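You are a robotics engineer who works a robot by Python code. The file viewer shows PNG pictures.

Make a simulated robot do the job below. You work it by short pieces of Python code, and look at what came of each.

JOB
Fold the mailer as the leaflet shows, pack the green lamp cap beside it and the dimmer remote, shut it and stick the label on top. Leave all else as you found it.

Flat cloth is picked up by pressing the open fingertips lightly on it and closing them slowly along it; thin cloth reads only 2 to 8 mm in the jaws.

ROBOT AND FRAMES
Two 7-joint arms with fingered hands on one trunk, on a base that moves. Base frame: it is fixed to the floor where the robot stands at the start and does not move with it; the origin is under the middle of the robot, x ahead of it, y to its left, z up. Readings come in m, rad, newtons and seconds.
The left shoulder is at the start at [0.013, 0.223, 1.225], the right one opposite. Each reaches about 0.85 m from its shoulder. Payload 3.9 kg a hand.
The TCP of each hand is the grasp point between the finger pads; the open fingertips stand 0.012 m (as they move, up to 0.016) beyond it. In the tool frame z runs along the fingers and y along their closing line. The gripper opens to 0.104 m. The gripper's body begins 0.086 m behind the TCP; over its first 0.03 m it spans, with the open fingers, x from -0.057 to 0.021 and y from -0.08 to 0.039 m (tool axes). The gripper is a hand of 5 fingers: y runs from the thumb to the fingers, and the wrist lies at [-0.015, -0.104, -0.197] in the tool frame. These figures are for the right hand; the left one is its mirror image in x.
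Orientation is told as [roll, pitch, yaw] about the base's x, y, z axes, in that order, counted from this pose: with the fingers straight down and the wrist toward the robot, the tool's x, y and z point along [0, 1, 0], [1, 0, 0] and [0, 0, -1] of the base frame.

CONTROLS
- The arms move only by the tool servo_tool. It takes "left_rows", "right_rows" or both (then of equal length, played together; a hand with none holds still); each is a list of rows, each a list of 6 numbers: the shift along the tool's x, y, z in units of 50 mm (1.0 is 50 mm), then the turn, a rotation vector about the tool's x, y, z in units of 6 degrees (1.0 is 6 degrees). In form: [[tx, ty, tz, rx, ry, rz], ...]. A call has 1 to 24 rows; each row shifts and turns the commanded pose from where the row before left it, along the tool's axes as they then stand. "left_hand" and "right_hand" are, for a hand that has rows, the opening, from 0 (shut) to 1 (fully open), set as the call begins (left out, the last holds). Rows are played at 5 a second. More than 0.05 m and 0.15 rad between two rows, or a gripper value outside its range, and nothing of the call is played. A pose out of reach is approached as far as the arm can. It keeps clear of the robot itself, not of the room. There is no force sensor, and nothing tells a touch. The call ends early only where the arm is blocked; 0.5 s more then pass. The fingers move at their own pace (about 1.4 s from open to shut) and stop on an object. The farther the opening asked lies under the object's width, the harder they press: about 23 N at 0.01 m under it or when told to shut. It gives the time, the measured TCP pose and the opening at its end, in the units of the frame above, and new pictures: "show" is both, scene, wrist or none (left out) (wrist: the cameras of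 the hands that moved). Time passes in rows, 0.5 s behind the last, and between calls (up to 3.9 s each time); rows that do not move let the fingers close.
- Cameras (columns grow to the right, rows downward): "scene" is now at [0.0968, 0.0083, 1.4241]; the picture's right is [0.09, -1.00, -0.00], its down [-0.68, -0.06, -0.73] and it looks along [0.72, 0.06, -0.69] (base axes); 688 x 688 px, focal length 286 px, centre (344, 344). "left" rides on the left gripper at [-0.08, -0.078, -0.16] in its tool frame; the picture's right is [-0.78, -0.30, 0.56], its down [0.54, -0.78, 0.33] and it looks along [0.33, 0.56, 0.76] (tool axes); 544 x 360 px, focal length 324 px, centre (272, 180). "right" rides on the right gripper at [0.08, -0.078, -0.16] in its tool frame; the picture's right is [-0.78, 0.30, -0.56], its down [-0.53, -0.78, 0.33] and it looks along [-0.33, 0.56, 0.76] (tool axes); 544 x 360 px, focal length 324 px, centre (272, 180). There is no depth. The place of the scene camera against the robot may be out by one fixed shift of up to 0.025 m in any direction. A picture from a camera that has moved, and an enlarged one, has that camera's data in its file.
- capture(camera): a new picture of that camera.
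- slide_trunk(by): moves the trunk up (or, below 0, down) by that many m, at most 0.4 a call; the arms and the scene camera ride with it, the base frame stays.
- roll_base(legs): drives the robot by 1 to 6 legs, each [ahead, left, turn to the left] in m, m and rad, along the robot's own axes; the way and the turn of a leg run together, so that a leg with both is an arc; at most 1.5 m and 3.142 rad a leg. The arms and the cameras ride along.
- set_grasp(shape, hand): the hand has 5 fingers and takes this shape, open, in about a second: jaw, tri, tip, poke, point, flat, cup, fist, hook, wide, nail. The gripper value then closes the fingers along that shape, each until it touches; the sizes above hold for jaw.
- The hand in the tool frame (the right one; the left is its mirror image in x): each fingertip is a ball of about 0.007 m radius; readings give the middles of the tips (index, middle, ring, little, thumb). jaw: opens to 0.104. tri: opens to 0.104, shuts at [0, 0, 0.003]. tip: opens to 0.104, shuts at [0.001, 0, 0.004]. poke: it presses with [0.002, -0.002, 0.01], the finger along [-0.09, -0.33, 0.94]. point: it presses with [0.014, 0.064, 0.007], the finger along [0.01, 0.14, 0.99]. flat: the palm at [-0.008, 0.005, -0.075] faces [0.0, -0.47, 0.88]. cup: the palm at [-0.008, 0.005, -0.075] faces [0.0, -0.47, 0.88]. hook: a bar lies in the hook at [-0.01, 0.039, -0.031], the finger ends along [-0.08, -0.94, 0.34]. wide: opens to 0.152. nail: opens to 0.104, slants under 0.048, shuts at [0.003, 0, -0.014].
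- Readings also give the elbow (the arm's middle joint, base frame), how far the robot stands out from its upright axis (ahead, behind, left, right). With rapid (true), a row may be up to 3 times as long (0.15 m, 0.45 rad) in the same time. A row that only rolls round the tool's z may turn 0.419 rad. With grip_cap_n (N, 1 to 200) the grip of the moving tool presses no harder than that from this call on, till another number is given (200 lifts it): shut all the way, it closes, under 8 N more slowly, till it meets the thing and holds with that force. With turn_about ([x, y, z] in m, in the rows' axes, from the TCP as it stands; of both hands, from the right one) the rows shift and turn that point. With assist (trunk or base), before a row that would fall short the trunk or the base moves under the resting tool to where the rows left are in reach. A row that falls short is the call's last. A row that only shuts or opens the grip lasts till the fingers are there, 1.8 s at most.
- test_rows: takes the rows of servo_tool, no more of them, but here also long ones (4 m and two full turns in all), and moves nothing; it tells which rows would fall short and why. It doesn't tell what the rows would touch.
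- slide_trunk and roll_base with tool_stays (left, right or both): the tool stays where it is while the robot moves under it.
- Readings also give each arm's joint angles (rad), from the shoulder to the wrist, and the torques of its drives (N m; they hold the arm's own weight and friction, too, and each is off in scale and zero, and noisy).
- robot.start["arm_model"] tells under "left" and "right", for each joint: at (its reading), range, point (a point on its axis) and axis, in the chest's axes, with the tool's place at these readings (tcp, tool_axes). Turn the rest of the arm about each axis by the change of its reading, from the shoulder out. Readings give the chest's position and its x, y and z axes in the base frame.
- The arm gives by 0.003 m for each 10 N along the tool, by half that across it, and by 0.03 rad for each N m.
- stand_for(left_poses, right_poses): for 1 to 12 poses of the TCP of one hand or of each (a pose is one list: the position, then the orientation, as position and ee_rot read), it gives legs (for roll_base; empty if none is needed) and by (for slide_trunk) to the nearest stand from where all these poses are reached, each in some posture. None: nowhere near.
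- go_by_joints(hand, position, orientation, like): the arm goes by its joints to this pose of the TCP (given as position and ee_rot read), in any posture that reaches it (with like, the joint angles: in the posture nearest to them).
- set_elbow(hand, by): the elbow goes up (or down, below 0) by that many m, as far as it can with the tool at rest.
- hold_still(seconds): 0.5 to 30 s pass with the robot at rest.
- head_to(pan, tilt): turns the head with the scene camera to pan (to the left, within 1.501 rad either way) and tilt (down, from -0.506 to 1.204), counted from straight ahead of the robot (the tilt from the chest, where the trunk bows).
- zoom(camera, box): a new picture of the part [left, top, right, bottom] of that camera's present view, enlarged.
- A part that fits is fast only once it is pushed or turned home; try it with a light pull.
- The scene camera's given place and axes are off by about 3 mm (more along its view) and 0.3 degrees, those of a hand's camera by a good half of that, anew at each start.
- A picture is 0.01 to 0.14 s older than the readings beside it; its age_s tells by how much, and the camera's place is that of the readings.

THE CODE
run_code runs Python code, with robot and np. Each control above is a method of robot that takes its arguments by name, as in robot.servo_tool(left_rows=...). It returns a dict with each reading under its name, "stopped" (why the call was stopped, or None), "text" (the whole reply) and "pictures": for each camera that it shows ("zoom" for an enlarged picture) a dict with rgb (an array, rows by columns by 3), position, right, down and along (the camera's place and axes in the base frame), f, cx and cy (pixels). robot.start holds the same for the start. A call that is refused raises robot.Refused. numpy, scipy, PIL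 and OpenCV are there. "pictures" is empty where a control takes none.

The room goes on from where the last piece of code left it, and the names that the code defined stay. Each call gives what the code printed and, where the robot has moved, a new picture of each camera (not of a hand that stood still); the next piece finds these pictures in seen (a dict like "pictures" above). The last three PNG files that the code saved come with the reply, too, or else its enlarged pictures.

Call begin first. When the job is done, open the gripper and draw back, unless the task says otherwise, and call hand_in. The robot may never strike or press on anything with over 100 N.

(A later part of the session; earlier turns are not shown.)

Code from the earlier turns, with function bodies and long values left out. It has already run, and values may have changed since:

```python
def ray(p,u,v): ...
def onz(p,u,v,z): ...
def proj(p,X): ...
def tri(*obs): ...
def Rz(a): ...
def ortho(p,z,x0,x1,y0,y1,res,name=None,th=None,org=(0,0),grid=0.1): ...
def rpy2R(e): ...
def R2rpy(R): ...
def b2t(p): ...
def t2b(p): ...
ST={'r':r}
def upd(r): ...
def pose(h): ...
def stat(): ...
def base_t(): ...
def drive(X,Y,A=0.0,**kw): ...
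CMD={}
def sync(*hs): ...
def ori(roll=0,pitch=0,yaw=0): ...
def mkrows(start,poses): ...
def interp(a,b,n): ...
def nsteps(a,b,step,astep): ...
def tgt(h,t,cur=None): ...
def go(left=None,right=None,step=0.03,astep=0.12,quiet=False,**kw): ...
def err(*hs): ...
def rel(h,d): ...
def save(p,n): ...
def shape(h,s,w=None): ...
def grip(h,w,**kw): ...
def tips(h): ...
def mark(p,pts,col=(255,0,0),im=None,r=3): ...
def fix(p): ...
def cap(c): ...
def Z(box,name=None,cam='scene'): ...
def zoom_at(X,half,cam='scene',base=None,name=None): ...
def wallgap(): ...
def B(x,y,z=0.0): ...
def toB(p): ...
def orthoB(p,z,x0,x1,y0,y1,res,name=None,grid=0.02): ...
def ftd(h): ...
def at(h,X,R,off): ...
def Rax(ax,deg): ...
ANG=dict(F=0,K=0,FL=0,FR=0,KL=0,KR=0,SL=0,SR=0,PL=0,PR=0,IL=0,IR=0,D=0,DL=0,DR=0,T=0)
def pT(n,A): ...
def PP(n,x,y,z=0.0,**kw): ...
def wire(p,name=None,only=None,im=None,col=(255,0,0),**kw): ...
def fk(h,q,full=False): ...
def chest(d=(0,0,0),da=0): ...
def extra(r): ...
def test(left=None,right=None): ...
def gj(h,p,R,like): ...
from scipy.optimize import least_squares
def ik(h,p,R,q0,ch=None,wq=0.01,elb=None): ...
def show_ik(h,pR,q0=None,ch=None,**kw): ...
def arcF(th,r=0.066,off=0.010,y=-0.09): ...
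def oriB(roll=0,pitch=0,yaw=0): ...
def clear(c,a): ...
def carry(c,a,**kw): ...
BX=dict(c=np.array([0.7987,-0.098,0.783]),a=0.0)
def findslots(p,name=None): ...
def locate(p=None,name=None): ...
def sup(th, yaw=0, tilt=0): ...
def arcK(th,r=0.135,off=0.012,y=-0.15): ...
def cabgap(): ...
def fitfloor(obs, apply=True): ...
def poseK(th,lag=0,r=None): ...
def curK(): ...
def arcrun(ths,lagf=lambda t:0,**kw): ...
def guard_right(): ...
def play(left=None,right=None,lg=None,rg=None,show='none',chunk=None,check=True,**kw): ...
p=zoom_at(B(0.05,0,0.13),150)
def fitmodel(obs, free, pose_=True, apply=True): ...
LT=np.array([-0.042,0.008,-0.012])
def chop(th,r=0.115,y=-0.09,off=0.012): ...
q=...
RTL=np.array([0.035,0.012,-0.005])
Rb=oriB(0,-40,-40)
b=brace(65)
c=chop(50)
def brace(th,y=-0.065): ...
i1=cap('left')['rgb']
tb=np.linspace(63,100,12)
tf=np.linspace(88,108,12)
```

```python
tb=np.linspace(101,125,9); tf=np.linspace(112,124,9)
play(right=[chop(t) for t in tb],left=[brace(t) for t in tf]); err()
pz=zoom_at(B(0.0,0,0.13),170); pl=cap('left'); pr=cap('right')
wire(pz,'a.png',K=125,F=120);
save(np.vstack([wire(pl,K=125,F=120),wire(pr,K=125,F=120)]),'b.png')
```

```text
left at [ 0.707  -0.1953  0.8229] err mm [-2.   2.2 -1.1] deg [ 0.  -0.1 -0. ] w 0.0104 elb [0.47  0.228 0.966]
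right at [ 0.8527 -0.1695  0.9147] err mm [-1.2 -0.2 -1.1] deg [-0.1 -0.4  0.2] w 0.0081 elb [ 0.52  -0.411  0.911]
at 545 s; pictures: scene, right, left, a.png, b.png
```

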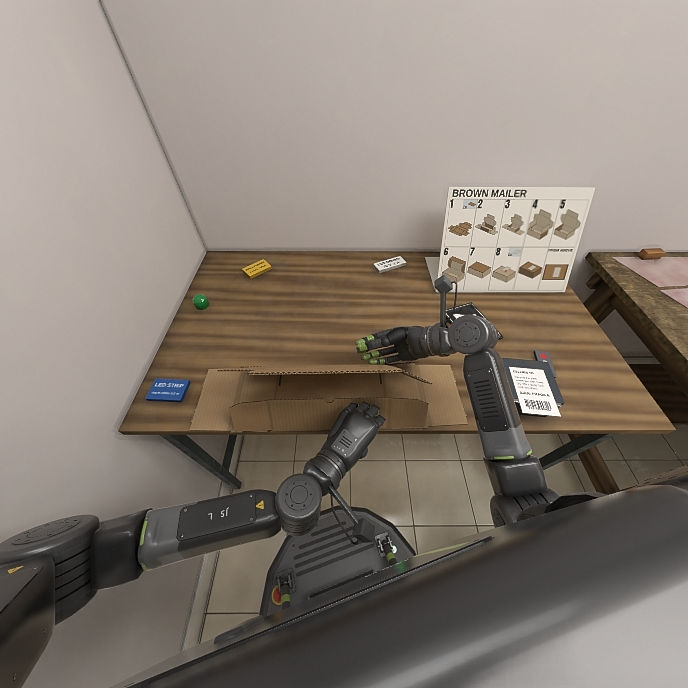

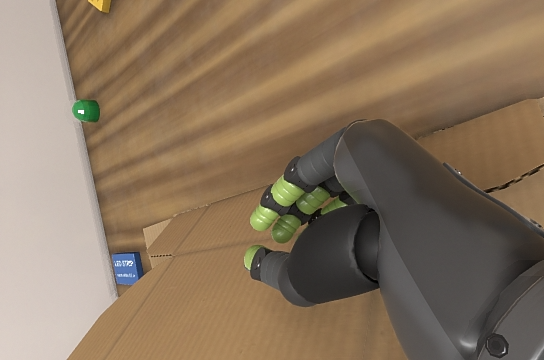

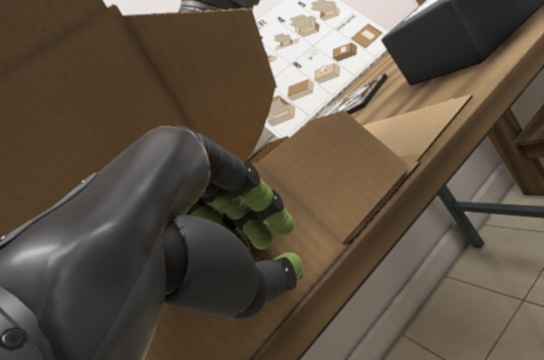

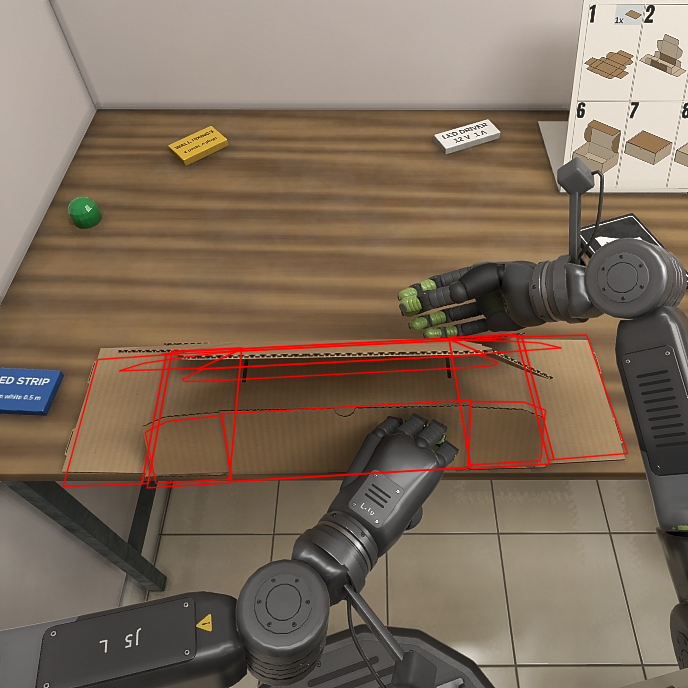

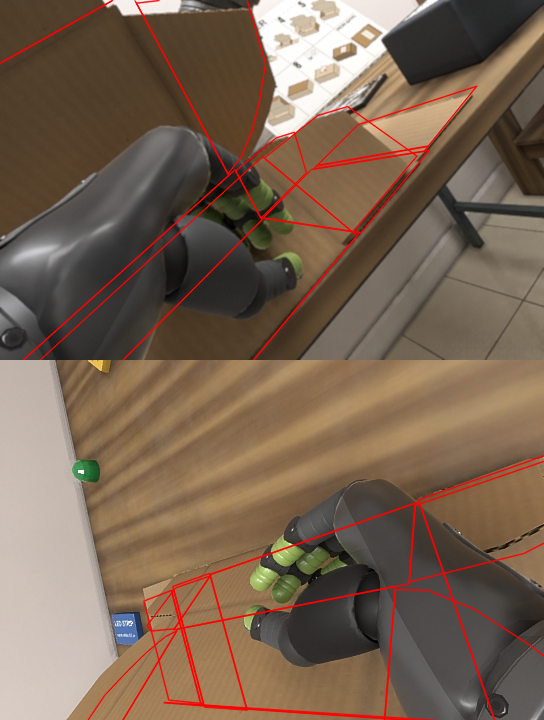

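```python
tb=np.linspace(128,141,5)
play(right=[chop(t) for t in tb]); err()
pr=cap('right'); pl=cap('left')
save(np.vstack([wire(pl,K=138,F=118),wire(pr,K=138,F=118)]),'b.png')
tb=np.linspace(136,70,16); tf=np.interp(tb,[70,90,125,136],[75,92,124,124])
play(right=[chop(t) for t in tb],left=[brace(t) for t in tf]); err()
pz=zoom_at(B(0.0,0,0.13),170)
wire(pz,'a.png',K=85,F=88);
```

```text
right elbow gap 0.054 -> 0.083 [ 0.477 -0.402  0.902]
left at [ 0.7068 -0.1952  0.8226] err mm [-2.1  2.3 -1.4] deg [ 0.  -0.1  0.1] w 0.0104 elb [0.47  0.222 0.969]
right at [ 0.8253 -0.1708  0.8986] err mm [ 0.3  0.3 -0. ] deg [-0.3 -0.7  0.4] w 0.0081 elb [ 0.477 -0.402  0.902]
left at [ 0.6619 -0.1986  0.8196] err mm [ 0.2  1.8 -3.1] deg [ 0.   0.2 -0.1] w 0.0104 elb [0.446 0.229 0.958]
right at [ 0.9703 -0.1607  0.9042] err mm [-2.1  1.2 -0.8] deg [ 0.3 -0.2  0.3] w 0.008 elb [ 0.673 -0.384  0.972]
at 555 s; pictures: scene, right, left, b.png, a.png
```

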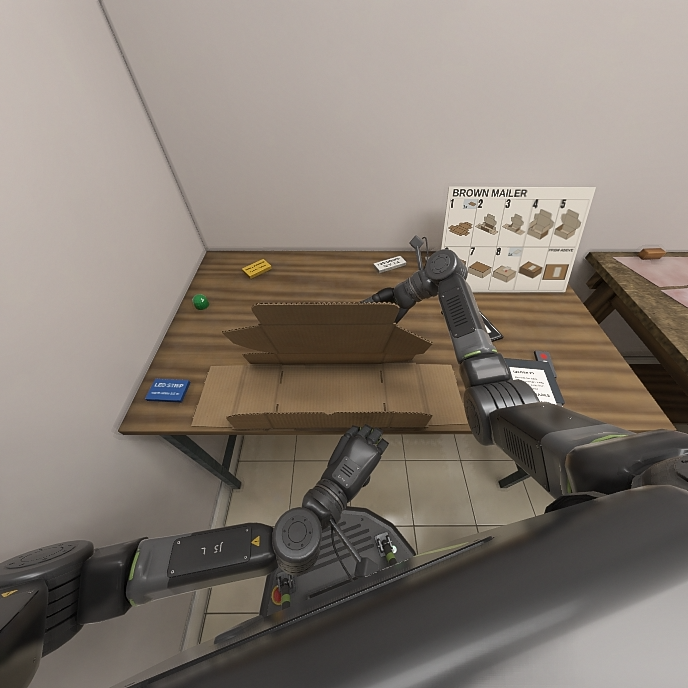

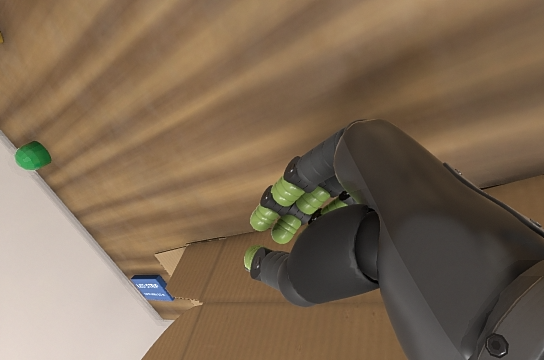

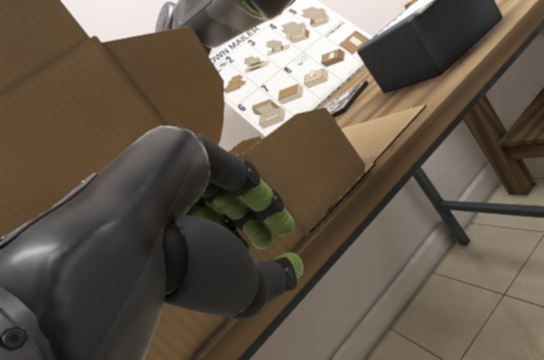

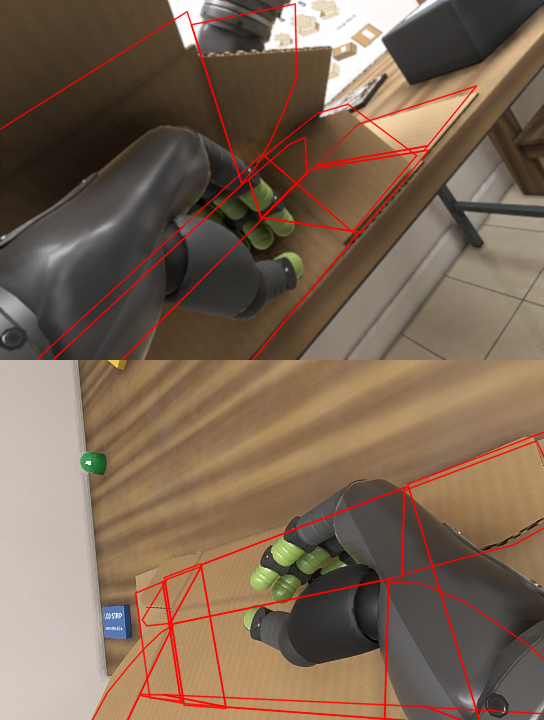

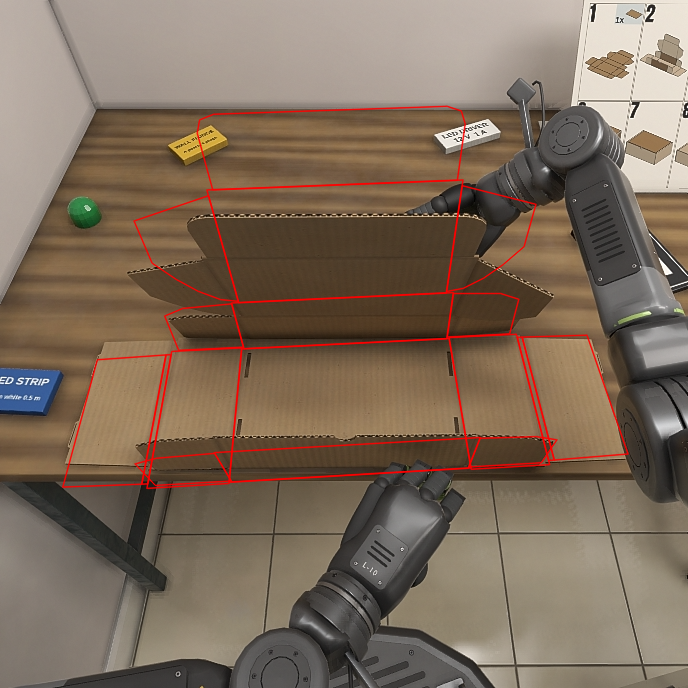

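```python
ANG.update(K=100,D=5,DR=15)
fitmodel([(pz,207,257,'D',.345,.1235),(pz,476,256,'D',.345,-.1235),(pz,127,273,'DL',.311,.2025),(pz,554,295,'DR',.311,-.2025),
 (pz,104,343,'IL',.082,.317),(pz,71,463,'IL',-.082,.317),(pz,589,337,'IR',.082,-.317),(pz,625,459,'IR',-.082,-.317),
 (pz,248,365,'floor',.0463,.128),(pz,450,363,'floor',.0463,-.128),(pz,345,437,'F',-.176,0),(pz,168,319,'KL',.158,.2145),(pz,337,214,'T',.426,0)],['K','D','DR','DL','F','T'])
wire(pz,'a.png');
```

```text
c [ 0.8067 -0.1043  0.783 ] a 0.0155 {'K': np.float64(104.9), 'D': np.float64(4.4), 'DR': np.float64(19.7), 'DL': np.float64(0.8), 'F': np.float64(86.5), 'T': np.float64(-0.9)} res [4.4 1.9 0.9 1.4 2.6 4.2 2.9 2.4 0.7 0.7 0.  0.7 1.4]
at 555 s; pictures: a.png
```

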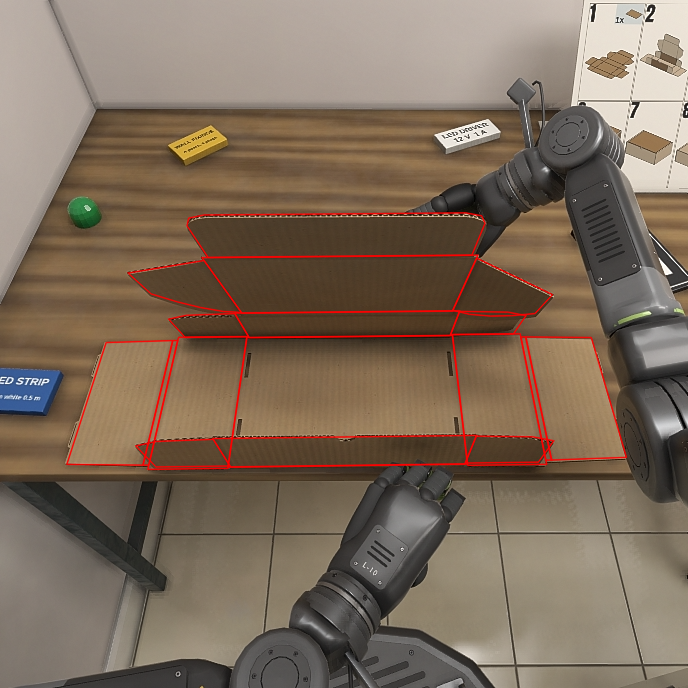

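```python
go(right=rel('right',[0.0,-0.19,0.04]))
go(right=((0.90,-0.40,1.02),ori(0,-25,40)))
go(left=rel('left',[0,0.03,0.11]))
go(left=(B(-0.092,0.045,0.135),oriB()),lg=0.4)
go(left=(B(-0.091,0.045,0.055),oriB()),step=0.02)
grip('left',0); play(left=[CMD['left']]*5)
go(left=rel('left',[0,0,-0.005]),step=0.003)
Rq=oriB(0,-35,20); PT=np.array([-0.008,0.012,0.004])
go(right=at('right',B(-0.06,-0.27,0.31),Rq,PT))
go(right=at('right',B(-0.05,-0.06,0.30),Rq,PT))
stat()
wire(zoom_at(B(0.0,0,0.16),190),'a.png');
```

```text
right at [ 0.9731 -0.3519  0.9427] err mm [ 0.7  0.  -2.3] deg [ 0.4 -0.2  0.3] w 0.0081 elb [ 0.675 -0.488  1.012]
right elbow gap 0.048 -> 0.074 [ 0.619 -0.591  1.063]
right elbow gap 0.048 -> 0.106 [ 0.562 -0.648  1.123]
right elbow gap 0.051 -> 0.116 [ 0.504 -0.663  1.136]
right at [ 0.8993 -0.3992  1.0191] err mm [-0.7  0.8 -0.9] deg [ 0.1  0.  -0. ] w 0.0081 elb [ 0.504 -0.663  1.136]
left elbow gap 0.050 -> 0.061
left at [ 0.6636 -0.1709  0.9294] err mm [ 1.9 -0.4 -3.3] deg [-0.   0.  -0.1] w 0.0104 elb [0.436 0.259 0.972]
left at [ 0.7143 -0.0606  0.9128] err mm [ 0.3  0.2 -5.2] deg [-0.2 -0.  -0. ] w 0.0407 elb [0.513 0.212 0.985]
left at [ 0.7149 -0.0584  0.8355] err mm [-0.1  2.3 -2.5] deg [-0.1 -0.1 -0. ] w 0.0407 elb [0.48  0.222 0.972]
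left at [ 0.7167 -0.0572  0.8351] err mm [1.7 3.6 2.1] deg [ 0.  -0.5 -0. ] w 0.0 elb [0.479 0.224 0.968]
{'right hand would fall short': 'row 4, 5, 6 (row 4: joint 4 at its end (1 is at the shoulder); short by 0.02 m and 0.035 rad; the last pose is in reach with the trunk moved by -0.25 m; with assist the robot looks for a place from which the rows are in reach)'}
Traceback (most recent call last):
  File "code82", line 10, in <module>
    go(right=at('right',B(-0.06,-0.27,0.31),Rq,PT))
    ~~^^^^^^^^^^^^^^^^^^^^^^^^^^^^^^^^^^^^^^^^^^^^^
  File "code11", line 41, in go
    r=play(**{h:interp(CMD[h],T[h],n) for h in T},**kw)
  File "code75", line 17, in play
    if bad: print(bad); raise RuntimeError('would fall short')
                        ^^^^^^^^^^^^^^^^^^^^^^^^^^^^^^^^^^^^^^
RuntimeError: would fall short
at 586 s; pictures: scene, right, left
```

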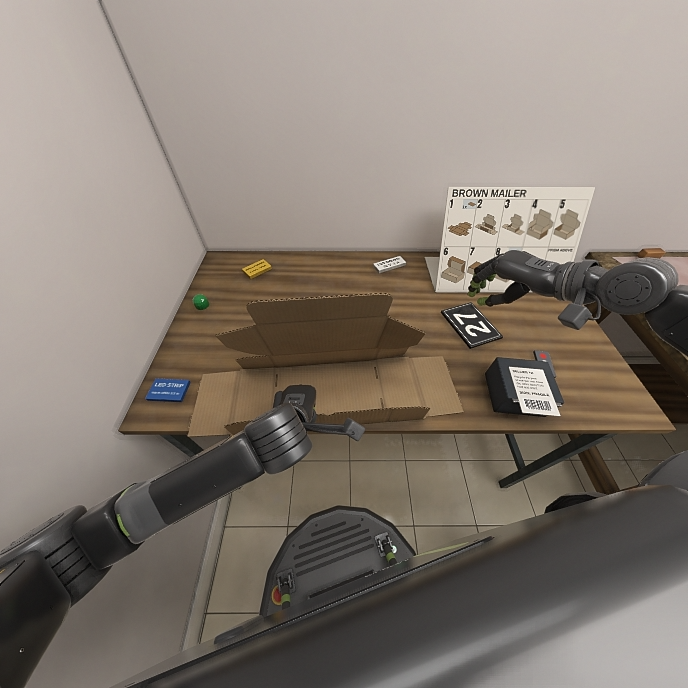

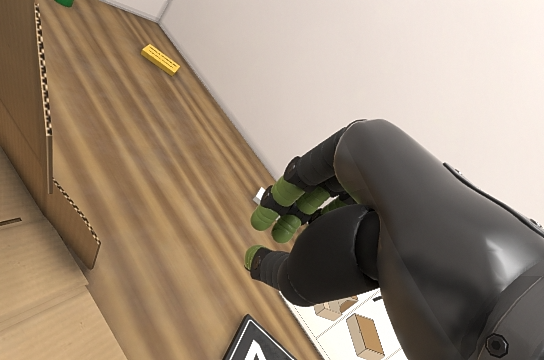

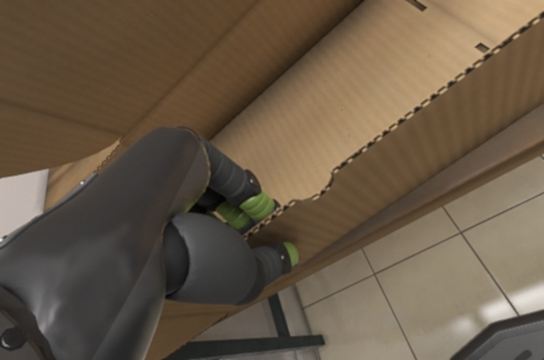

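```python
pz=zoom_at(B(0.0,0,0.13),170,name='b.png')
for R_ in (oriB(0,0,25),oriB(0,-15,35)):
    show_ik('right',at('right',B(-0.045,-0.06,0.30),R_,PT))
```

```text
right q [-0.84  2.37  1.07  2.46  1.26 -1.17  1.6 ] err 0.0041 0.022 elbow [ 0.714 -0.501  1.383] wrist [ 0.668 -0.218  1.288]
right q [-1.04  2.19  1.2   2.46  1.08 -1.08  1.34] err 0.0303 0.158 elbow [ 0.716 -0.542  1.324] wrist [ 0.687 -0.245  1.274]
at 586 s; pictures: b.png
```

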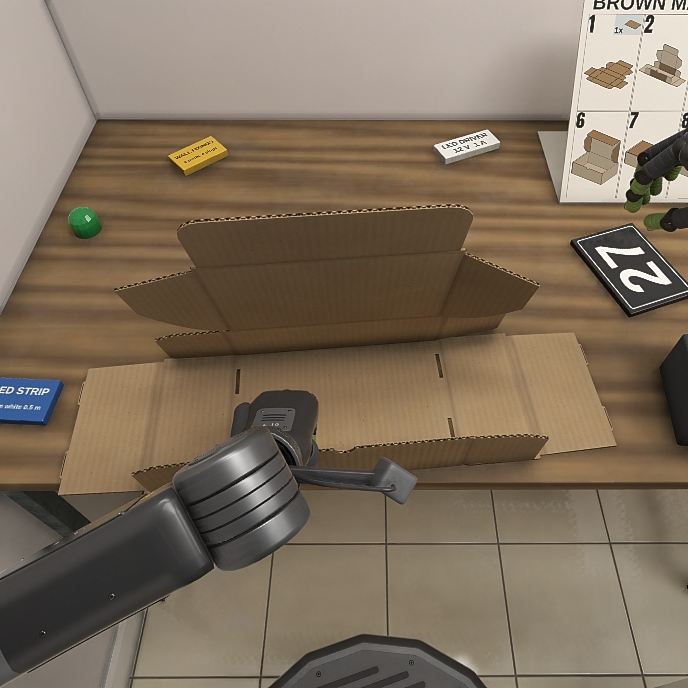

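```python
fitmodel([(pz,196,270,'D',.345,.1235),(pz,465,250,'D',.345,-.1235),(pz,114,291,'DL',.311,.2025),(pz,540,285,'DR',.311,-.2025),
 (pz,88,368,'IL',.082,.317),(pz,59,495,'IL',-.082,.317),(pz,574,333,'IR',.082,-.317),(pz,616,446,'IR',-.082,-.317),
 (pz,238,381,'floor',.0463,.128),(pz,439,366,'floor',.0463,-.128),(pz,155,341,'KL',.158,.2145),(pz,548,436,'FR',-.158,-.2145)],['K','D','DR','DL','F'])
K0,D0=ANG['K'],ANG['D']
def lidpush(a,x=0.32,y=-0.075,off=0.012):
    k,d=K0-a,D0-0.65*max(a,0)
    return at('right',PP('D',x,y,off,K=k,D=d),oriB(0,-35,45),PT)
q=ST['r']['right_joint angles']
for a in (-7,10,25,40): q=show_ik('right',lidpush(a),q)
s=lidpush(-8); w=(s[0]+[-0.0,-0.2,0.0],s[1])
print(test(right=interp(CMD['right'],w,6)+interp(w,s,6)), toB(w[0]),toB(s[0]))
```

```text
c [ 0.8066 -0.0961  0.783 ] a 0.0928 {'K': np.float64(105.6), 'D': np.float64(1.4), 'DR': np.float64(18.3), 'DL': np.float64(0.7), 'F': np.float64(85.4)} res [4.9 1.  0.4 0.8 2.9 0.4 1.3 1.3 0.3 0.8 0.3 0.2]
right q [-1.1   2.13  0.32  2.46  2.39  0.89 -0.91] err 0.0026 0.011 elbow [ 0.711 -0.562  1.29 ] wrist [ 0.672 -0.34   1.087]
right q [-0.99  2.18  0.4   2.26  2.46  0.66 -0.78] err 0.0 0.0 elbow [ 0.71  -0.553  1.315] wrist [ 0.75  -0.331  1.113]
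right q [-1.1   2.27  0.51  1.95  2.28  0.51 -0.5 ] err 0.0 0.0 elbow [ 0.734 -0.524  1.309] wrist [ 0.834 -0.324  1.105]
right q [-1.1   2.52  0.33  1.68  2.06  0.55 -0.02] err 0.0254 0.053 elbow [ 0.761 -0.456  1.33 ] wrist [ 0.898 -0.322  1.095]
{} [-0.0524 -0.2771  0.203 ] [-0.0338 -0.0779  0.203 ]
at 586 s; pictures: scene
```

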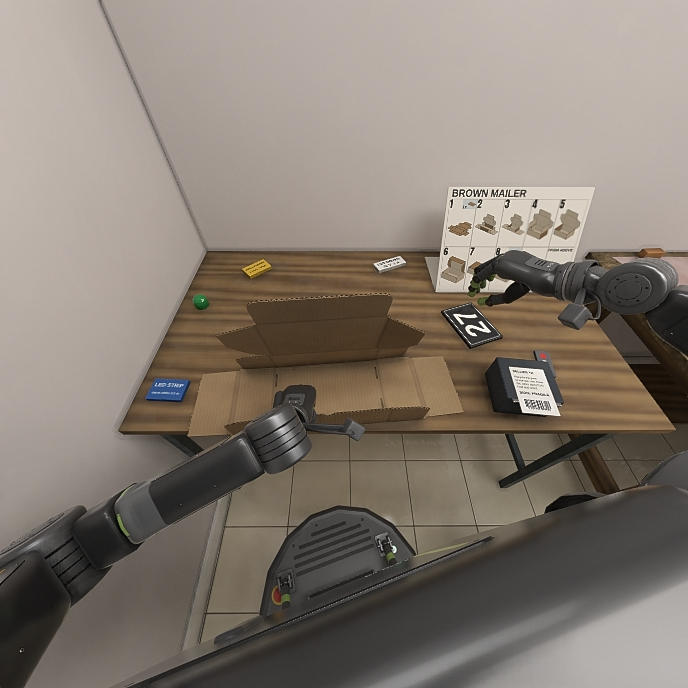

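```python
stat()
go(right=w); go(right=s); stat()
print(test(right=[lidpush(a) for a in np.arange(-4,45,4)]))
```

```text
left p [ 0.7167 -0.0572  0.8351] rpy [-0.  -0.5  0.9] w 0.0 jaw elb [0.479 0.224 0.968] q [0.597, 0.363, -1.295, 2.07, 0.096, -1.539, 1.094]
right p [ 0.8992 -0.3998  1.0192] rpy [  0.1 -25.   40.1] w 0.0081 jaw elb [ 0.506 -0.662  1.138] q [-0.707, 1.199, 0.691, 2.066, 1.545, -0.588, -0.281]
base [ 0.3912 -0.1412] 0.301 chest [ 0.3634 -0.1502  1.2273] t 586.0 out [0.451, 0.342, 0.385, 0.603] trunk [-0.341, 0.05]
right elbow gap 0.045 -> 0.105 [ 0.409 -0.657  1.125]
right at [ 0.7764 -0.3746  0.9847] err mm [-3.7  2.3 -1.3] deg [-0.2 -0.1 -0. ] w 0.0081 elb [ 0.375 -0.635  1.094]
right elbow gap 0.026 -> 0.080 [ 0.463 -0.65   1.1  ]
right elbow gap 0.001 -> 0.067 [ 0.531 -0.641  1.087]
right elbow gap 0.033 -> 0.099 [ 0.59  -0.629  1.108]
right at [ 0.7792 -0.1772  0.9826] err mm [-0.9 -0.3 -3.4] deg [-0.1 -0.1  0.2] w 0.0081 elb [ 0.59  -0.629  1.108]
left p [ 0.7159 -0.0587  0.8348] rpy [-0.1 -0.3  0.6] w 0.0 jaw elb [0.478 0.221 0.971] q [0.595, 0.361, -1.297, 2.065, 0.094, -1.534, 1.093]
right p [ 0.7792 -0.1772  0.9826] rpy [ -0.1 -35.   50.6] w 0.0081 jaw elb [ 0.59  -0.629  1.108] q [0.138, 1.218, -0.686, 2.484, -0.073, -0.562, 1.086]
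base [ 0.3912 -0.1413] 0.301 chest [ 0.365  -0.15    1.2284] t 597.3 out [0.4, 0.341, 0.385, 0.6] trunk [-0.341, 0.05]
{}
at 597 s; pictures: scene, right
```

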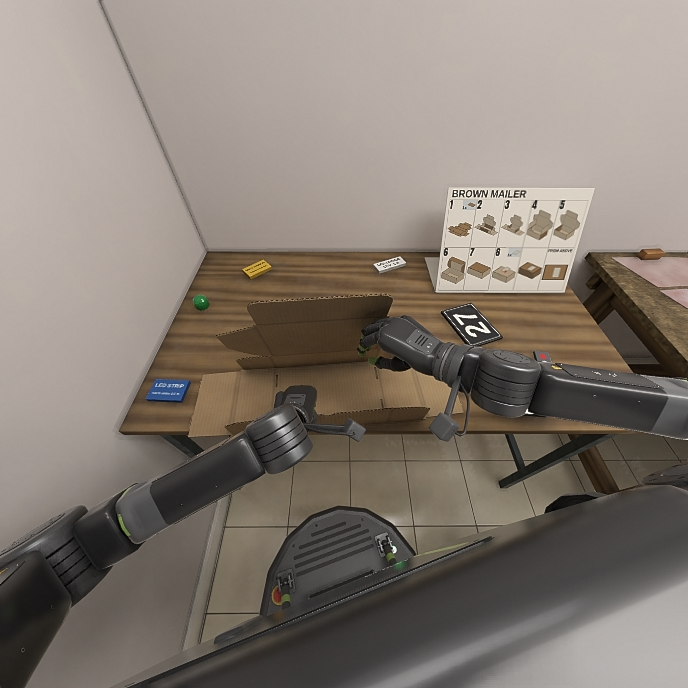

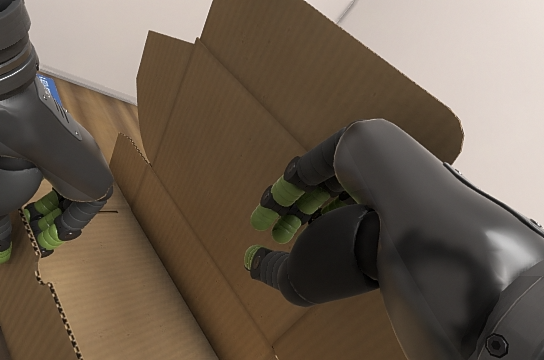

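```python
def guard_right():
    g=cabgap(); e=b2t(ST['r']['right_elbow']); high=e[2]>1.0
    if g<(0.08 if high else 0.055):
        upd(robot.set_elbow(hand='right',by=(0.07 if high else -0.04)))
        print('right elbow gap %.3f -> %.3f'%(g,cabgap()),b2t(ST['r']['right_elbow']).round(3))
        if cabgap()<0.025: raise RuntimeError('elbow near cabinet')
play(right=[lidpush(a) for a in np.arange(-4,37,4)]); err()
pz1=zoom_at(B(0.08,0,0.13),170); i1=wire(pz1,K=K0-36,D=D0-23)
play(right=[lidpush(a) for a in np.arange(30,-3,-6)])
pz=zoom_at(B(0.05,0,0.13),170); i2=wire(pz,K=90,D=0)
save(np.hstack([i1,i2]),'a.png')
```

```text
left at [ 0.717  -0.0598  0.8333] err mm [2.  1.  0.3] deg [-0.1 -0.3 -0.3] w 0.0 elb [0.478 0.221 0.971]
right at [ 1.0032 -0.1569  0.9761] err mm [-2.4 -1.  -0.5] deg [-0.  -0.2  0.1] w 0.0081 elb [ 0.703 -0.552  1.12 ]
at 605 s; pictures: scene, right, a.png
```

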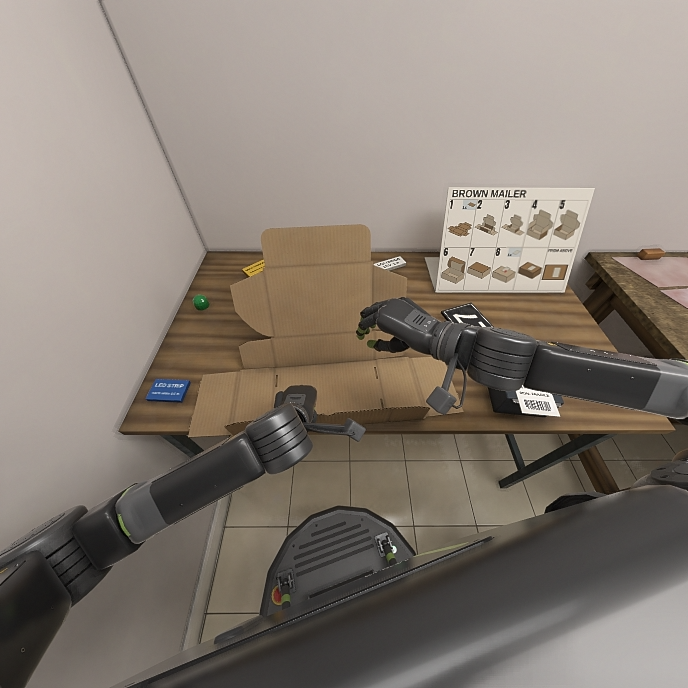

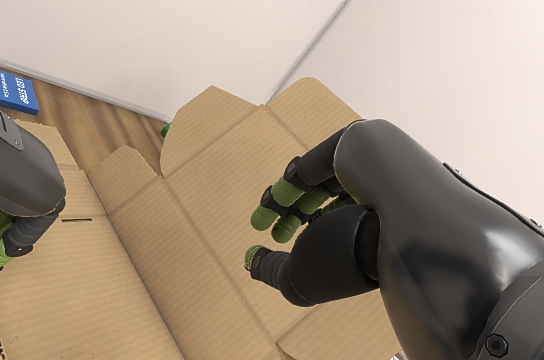

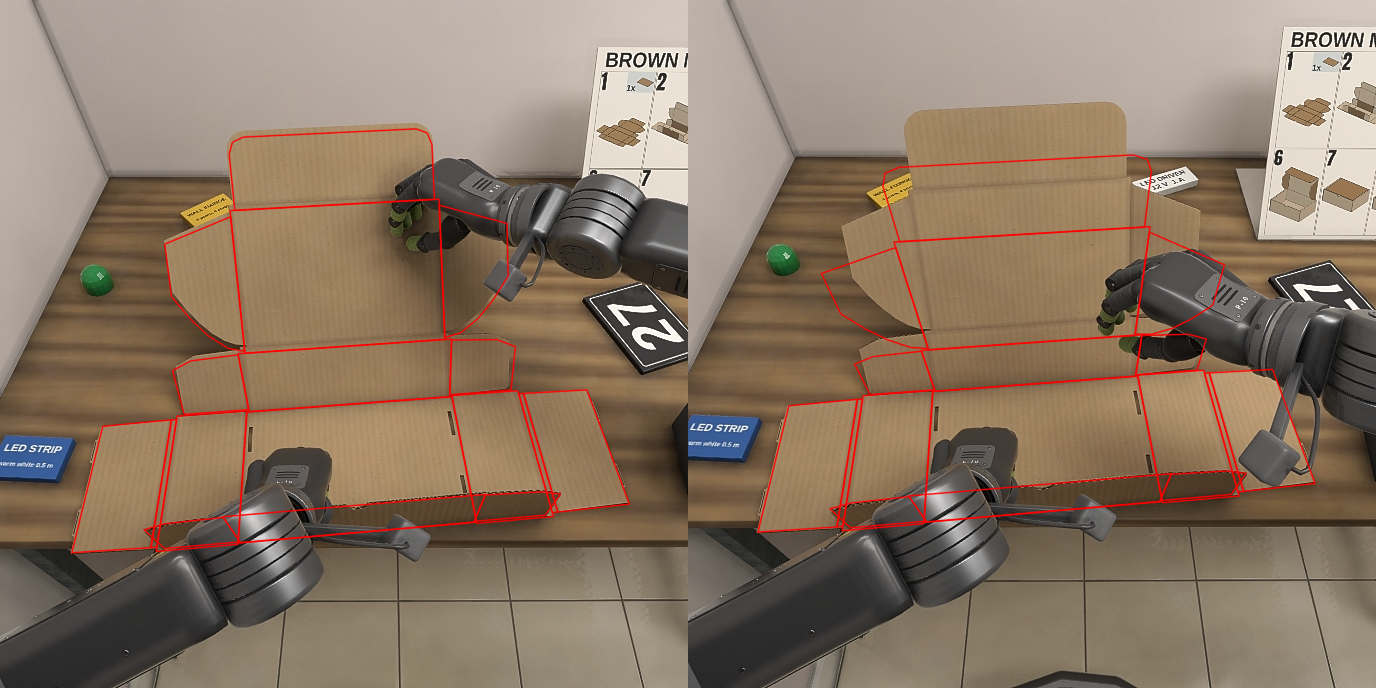

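```python
fitmodel([(pz1,231,208,'D',.345,.1235),(pz1,165,241,'DL',.311,.2025),(pz1,245,346,'D',.177,.1235),(pz1,445,335,'D',.177,-.1235),(pz1,173,364,'KL',.158,.2145),(pz1,515,341,'KR',.158,-.2145),(pz1,330,127,'T',.426,0),
 (pz1,102,426,'IL',.082,.317),(pz1,72,553,'IL',-.082,.317),(pz1,587,390,'IR',.082,-.317),(pz1,629,503,'IR',-.082,-.317)],['K','D','T'],apply=False)
o=688
fitmodel([(pz,904-o,192,'D',.345,.1235),(pz,1132-o,177,'D',.345,-.1235),(pz,842-o,226,'DL',.311,.2025),(pz,1201-o,210,'DR',.311,-.2025),(pz,930-o,329,'D',.177,.1235),(pz,858-o,347,'KL',.158,.2145),(pz,1015-o,105,'T',.426,0),
 (pz,788-o,405,'IL',.082,.317),(pz,758-o,533,'IL',-.082,.317),(pz,1274-o,370,'IR',.082,-.317),(pz,1315-o,483,'IR',-.082,-.317),(pz,936-o,419,'floor',.0463,.128),(pz,1138-o,402,'floor',.0463,-.128),(pz,1246-o,471,'FR',-.158,-.2145)],['K','D','T','DR','F'])
save(np.vstack([wire(cap('right')),wire(cap('left'))]),'a.png')
```

```text
c [ 0.8077 -0.0962  0.783 ] a 0.0923 {'K': np.float64(61.9), 'D': np.float64(-10.0), 'T': np.float64(8.4)} res [1.4 0.5 2.2 2.7 3.5 3.1 0.6 1.5 1.4 0.9 0.5]
c [ 0.807  -0.0957  0.783 ] a 0.0939 {'K': np.float64(65.3), 'D': np.float64(0.4), 'T': np.float64(-5.4), 'DR': np.float64(14.2), 'F': np.float64(86.8)} res [4.3 3.  1.2 0.3 1.3 1.8 1.9 1.2 1.2 2.8 0.5 1.1 1.3 0.7]
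at 605 s; pictures: a.png
```

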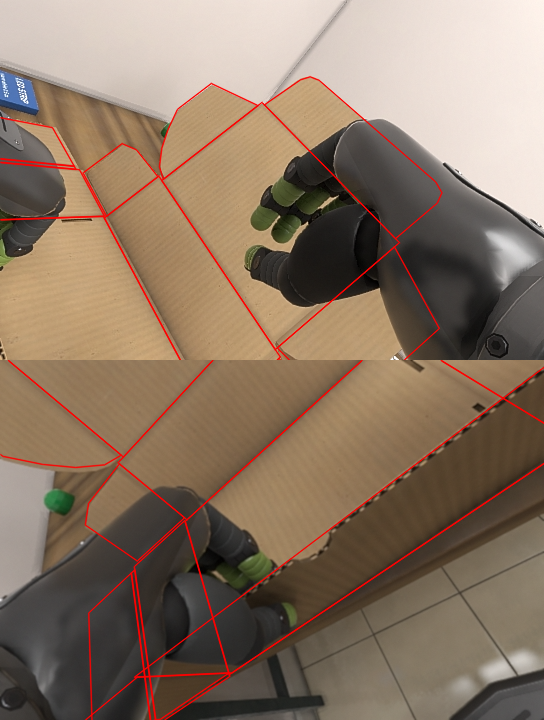

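```python
ANG['T']=0
IS=np.array([0.006,0.012,0.003])
def pron(th,r=0.12,y=-0.085,off=0.012):
    roll=np.interp(th,[55,90,135],[-22,0,20]); dl=np.interp(th,[55,90],[-2,8])
    return at('right',arcK(th,r=r,off=off,y=y),Rz(BX['a'])@Rax((0,-1,0),roll)@ori(0,-40,90+dl),IS)
q=[0.6,0.7,-0.7,1.2,1.2,-0.8,-0.6]
for th in (55,70,92,115,135): q=show_ik('right',pron(th),q)
s=pron(55); w2=(s[0]+[0.0,-0.15,0.02],s[1]); w1=(np.array([0.85,-0.35,0.98]),ori(0,-38,65))
print(toB(w2[0]),test(right=interp(CMD['right'],w1,4)+interp(w1,w2,4)+interp(w2,s,4)+[pron(t) for t in np.linspace(60,135,10)]))
```

```text
right q [ 1.03  0.33 -0.25  0.13  1.72 -1.61 -1.61] err 0.0047 0.026 elbow [ 0.762 -0.365  1.082] wrist [ 1.033 -0.379  0.947]
right q [ 0.81  0.39 -0.21  0.6   1.77 -1.62 -1.53] err 0.0 0.0 elbow [ 0.726 -0.397  1.03 ] wrist [ 1.02  -0.379  0.962]
right q [ 0.59  0.45 -0.16  1.03  1.8  -1.61 -1.56] err 0.0 0.0 elbow [ 0.681 -0.43   0.991] wrist [ 0.98  -0.379  0.983]
right q [ 0.35  0.48 -0.08  1.38  1.79 -1.52 -1.61] err 0.0 0.0 elbow [ 0.624 -0.458  0.96 ] wrist [ 0.917 -0.385  0.984]
right q [ 0.17  0.47 -0.02  1.55  1.76 -1.45 -1.75] err 0.0 0.0 elbow [ 0.577 -0.473  0.943] wrist [ 0.867 -0.389  0.968]
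[ 0.1553 -0.2457  0.1043] {'right hand would fall short': 'row 8, 9, 10, 11, 12 (row 8: the arm is stretched; short by 0.016 m and 0.052 rad; another posture of the arm reaches the last pose; with assist the robot looks for a place from which the rows are in reach)'}
at 605 s; pictures: scene
```

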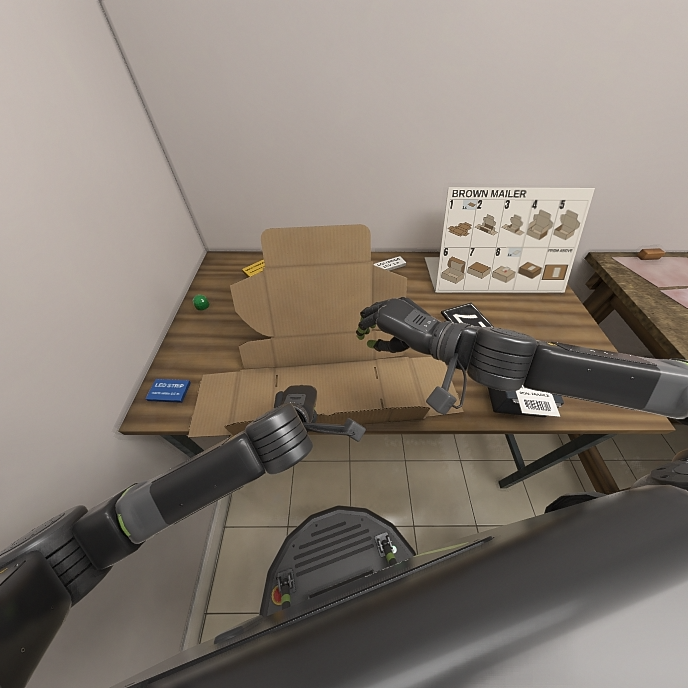

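```python
grip('left',0.4); play(left=[CMD['left']]*3)
go(left=rel('left',[0,0,0.075]))
go(right=(np.array([0.83,-0.37,1.0]),ori(0,-38,60)))
drive(0.43,-0.135,0.3,tool_stays='both'); sync(); guard_right()
grip('left',0.1)
Rb=oriB(0,-40,-55)
show_ik('left',brace(70,-0.05))
go(left=(B(-0.15,0.0,0.145),oriB(0,-15,-30)))
b=brace(62,-0.05); go(left=(b[0]+[0,0,0.07],b[1])); go(left=b,step=0.02)
stat()
pz=zoom_at(B(0.05,0,0.13),170); locate(pz); wire(pz,'a.png');
```

```text
left at [ 0.7135 -0.0633  0.9062] err mm [-1.5 -2.5 -1.8] deg [-0.1 -0.2 -0.1] w 0.0416 elb [0.513 0.215 0.987]
right at [ 0.8298 -0.3698  1.0017] err mm [-0.2  0.2  1.7] deg [ 0.1 -0.4 -0.1] w 0.0081 elb [ 0.465 -0.667  1.144]
left q [ 0.2   0.56 -1.34  2.   -0.52 -0.23  0.86] err 0.0 0.0 elbow [0.385 0.249 0.946] wrist [ 0.542 -0.007  0.904]
{'left hand would fall short': 'row 5 (row 5: joint 4 at its end (1 is at the shoulder); short by 0.004 m and 0.017 rad; the last pose is in reach with the trunk moved by 0.05 m; with assist the robot looks for a place from which the rows are in reach)'}
Traceback (most recent call last):
  File "code89", line 9, in <module>
    go(left=(B(-0.15,0.0,0.145),oriB(0,-15,-30)))
    ~~^^^^^^^^^^^^^^^^^^^^^^^^^^^^^^^^^^^^^^^^^^^
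  File "code11", line 41, in go
    r=play(**{h:interp(CMD[h],T[h],n) for h in T},**kw)
  File "code75", line 17, in play
    if bad: print(bad); raise RuntimeError('would fall short')
                        ^^^^^^^^^^^^^^^^^^^^^^^^^^^^^^^^^^^^^^
RuntimeError: would fall short
at 615 s; pictures: scene, right, left
```

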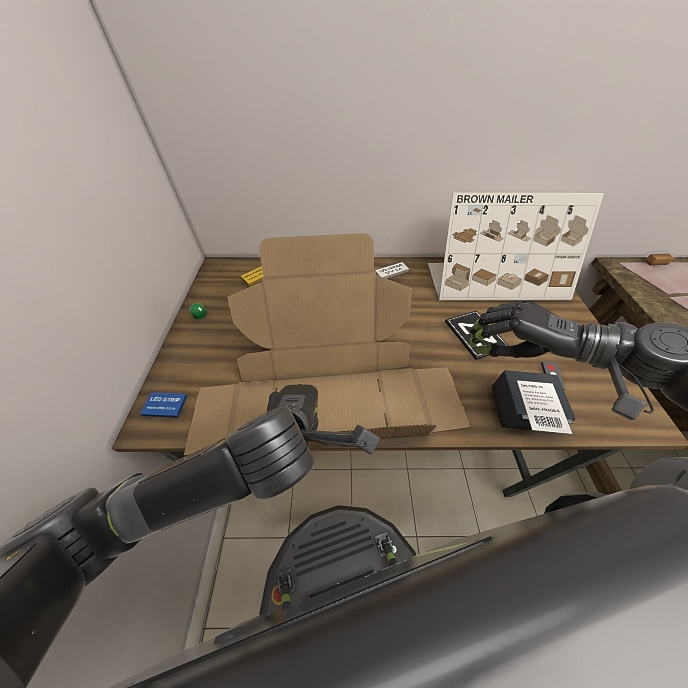

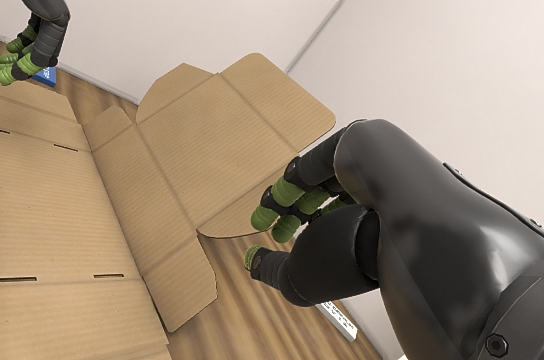

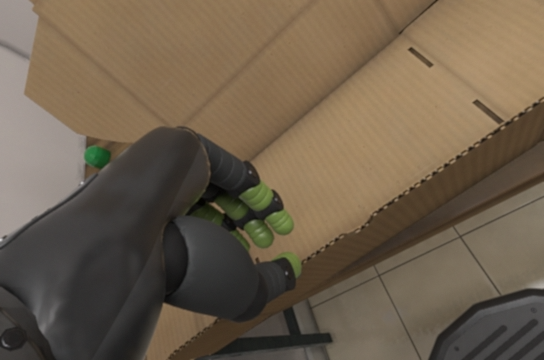

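```python
pz=zoom_at(B(0.05,0,0.13),170); locate(pz)
go(left=(B(-0.11,-0.03,0.135),oriB(0,-25,-40)))
b=brace(60,-0.055); go(left=(b[0]+[0,0,0.075],b[1])); go(left=b,step=0.02)
s=pron(55); w2=(s[0]+[0.0,-0.15,0.02],s[1])
go(right=w2); go(right=s,step=0.02)
stat(); print([toB(t) for t in tips('left')],[toB(t) for t in tips('right')])
pz=zoom_at(B(0.05,0,0.13),170); wire(pz,'a.png');
```

```text
slots [[0.046, -0.1286, 0.036], [-0.045, -0.1292, 0.033]]
BX {'c': array([ 0.8068, -0.0967,  0.783 ]), 'a': np.float64(0.10044208149490837)}
left elbow gap 0.049 -> 0.066
left at [ 0.6992 -0.1371  0.9186] err mm [-1.1  0.4  0.6] deg [-0.   0.   0.1] w 0.0125 elb [0.476 0.254 0.966]
left at [ 0.6563 -0.1811  0.8901] err mm [-1.1  1.   0.6] deg [-0.2  0.2 -0.2] w 0.0125 elb [0.415 0.265 0.956]
left at [ 0.6573 -0.1815  0.8137] err mm [-0.1  0.5 -0.8] deg [-0.2  0.2 -0.2] w 0.0125 elb [0.379 0.242 0.938]
right at [ 0.9856 -0.3251  0.884 ] err mm [ 0.6  0.4 -3.3] deg [ 0.1  0.2 -0.1] w 0.0081 elb [ 0.767 -0.468  1.068]
right at [ 0.988  -0.1764  0.8666] err mm [ 3.1 -0.9 -0.7] deg [ 0.1  0.1 -0.1] w 0.0081 elb [ 0.761 -0.427  1.034]
left p [ 0.6584 -0.1817  0.8144] rpy [ -0.4 -40.  -49.4] w 0.0125 jaw elb [0.378 0.241 0.939] q [0.159, 0.541, -1.318, 1.993, -0.499, -0.222, 0.803]
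right p [ 0.988  -0.1764  0.8666] rpy [ 27.6 -35.9  76.4] w 0.0081 jaw elb [ 0.761 -0.427  1.034] q [0.815, 0.527, -0.67, 0.651, -0.923, 1.445, 1.717]
base [ 0.4297 -0.136 ] 0.296 chest [ 0.4033 -0.144   1.2252] t 632.6 out [0.599, 0.342, 0.443, 0.464] trunk [-0.341, 0.051]
[array([-0.1547, -0.0835,  0.0365]), array([-0.1399, -0.0735,  0.0369]), array([-0.1283, -0.0623,  0.0398]), array([-0.1181, -0.0485,  0.0501]), array([-0.1606, -0.0624,  0.0211])] [array([ 0.169 , -0.0859,  0.09  ]), array([ 0.1844, -0.087 ,  0.0828]), array([ 0.2013, -0.0892,  0.08  ]), array([ 0.2189, -0.0964,  0.0841]), array([ 0.1682, -0.105 ,  0.0743])]
at 633 s; pictures: scene, right, left, a.png
```

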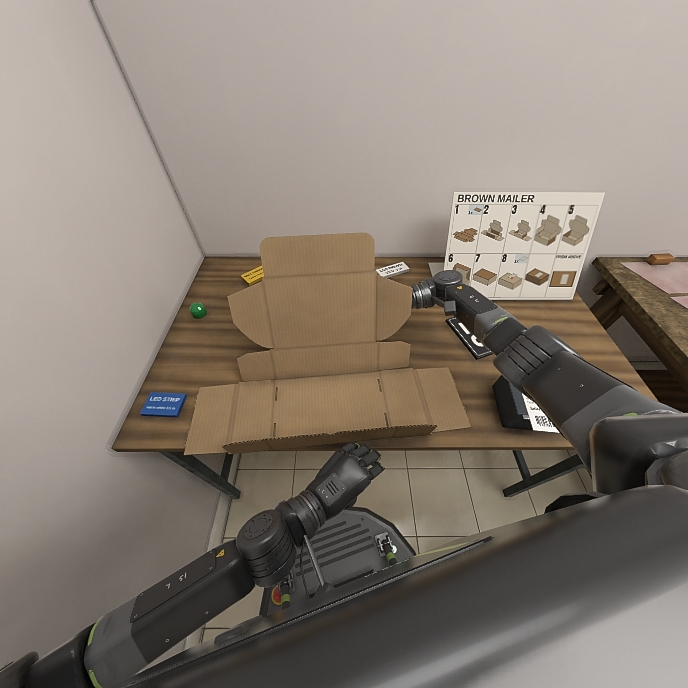

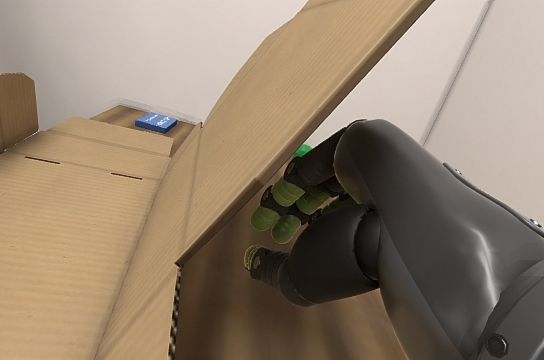

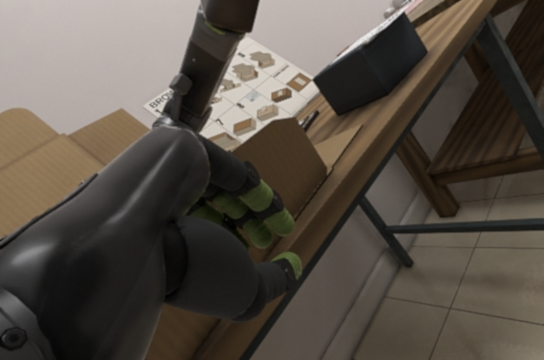

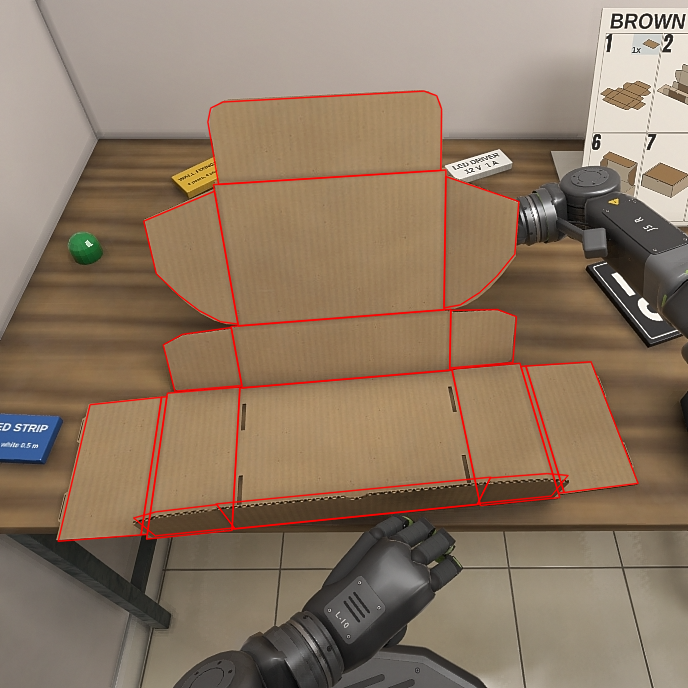

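```python
tb=np.linspace(56,63,4); tf=np.linspace(66,80,4)
play(right=[pron(t) for t in tb],left=[brace(t,-0.055) for t in tf])
tb=np.linspace(66,130,20); tf=np.interp(tb,[66,100,120,130],[83,110,124,126])
play(right=[pron(t) for t in tb],left=[brace(t,-0.055) for t in tf]); err()
pr1=cap('right'); pz1=zoom_at(B(0.0,0,0.13),170)
tb=np.linspace(125,68,14); tf=np.interp(tb,[68,90,125],[70,90,126])
play(right=[pron(t) for t in tb],left=[brace(t,-0.055) for t in tf]); err()
pz=zoom_at(B(0.0,0,0.13),170); pr=cap('right')
save(np.hstack([wire(pz1,K=130,F=120),wire(pz,K=85,F=85)]),'a.png')
save(np.vstack([wire(pr1,K=130,F=120),wire(pr,K=85,F=85)]),'b.png')
```

```text
right elbow gap 0.057 -> 0.125 [ 0.676 -0.583  1.079]
left at [ 0.7172 -0.1748  0.8241] err mm [-1.4  1.1  0.9] deg [-0.1  0.1  0. ] w 0.0125 elb [0.432 0.248 0.948]
right at [ 0.8433 -0.1889  0.8781] err mm [-1.2 -0.4 -1.7] deg [-0.   0.2 -0.3] w 0.0075 elb [ 0.673 -0.583  1.078]
left at [ 0.6645 -0.1797  0.8202] err mm [-0.9  1.5 -0.1] deg [-0.2  0.2 -0.1] w 0.0125 elb [0.384 0.242 0.942]
right at [ 0.9629 -0.1787  0.8815] err mm [-1.2 -1.5 -1.5] deg [-0.   0.1 -0. ] w 0.0086 elb [ 0.757 -0.477  1.062]
at 645 s; pictures: scene, right, left, a.png, b.png
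```

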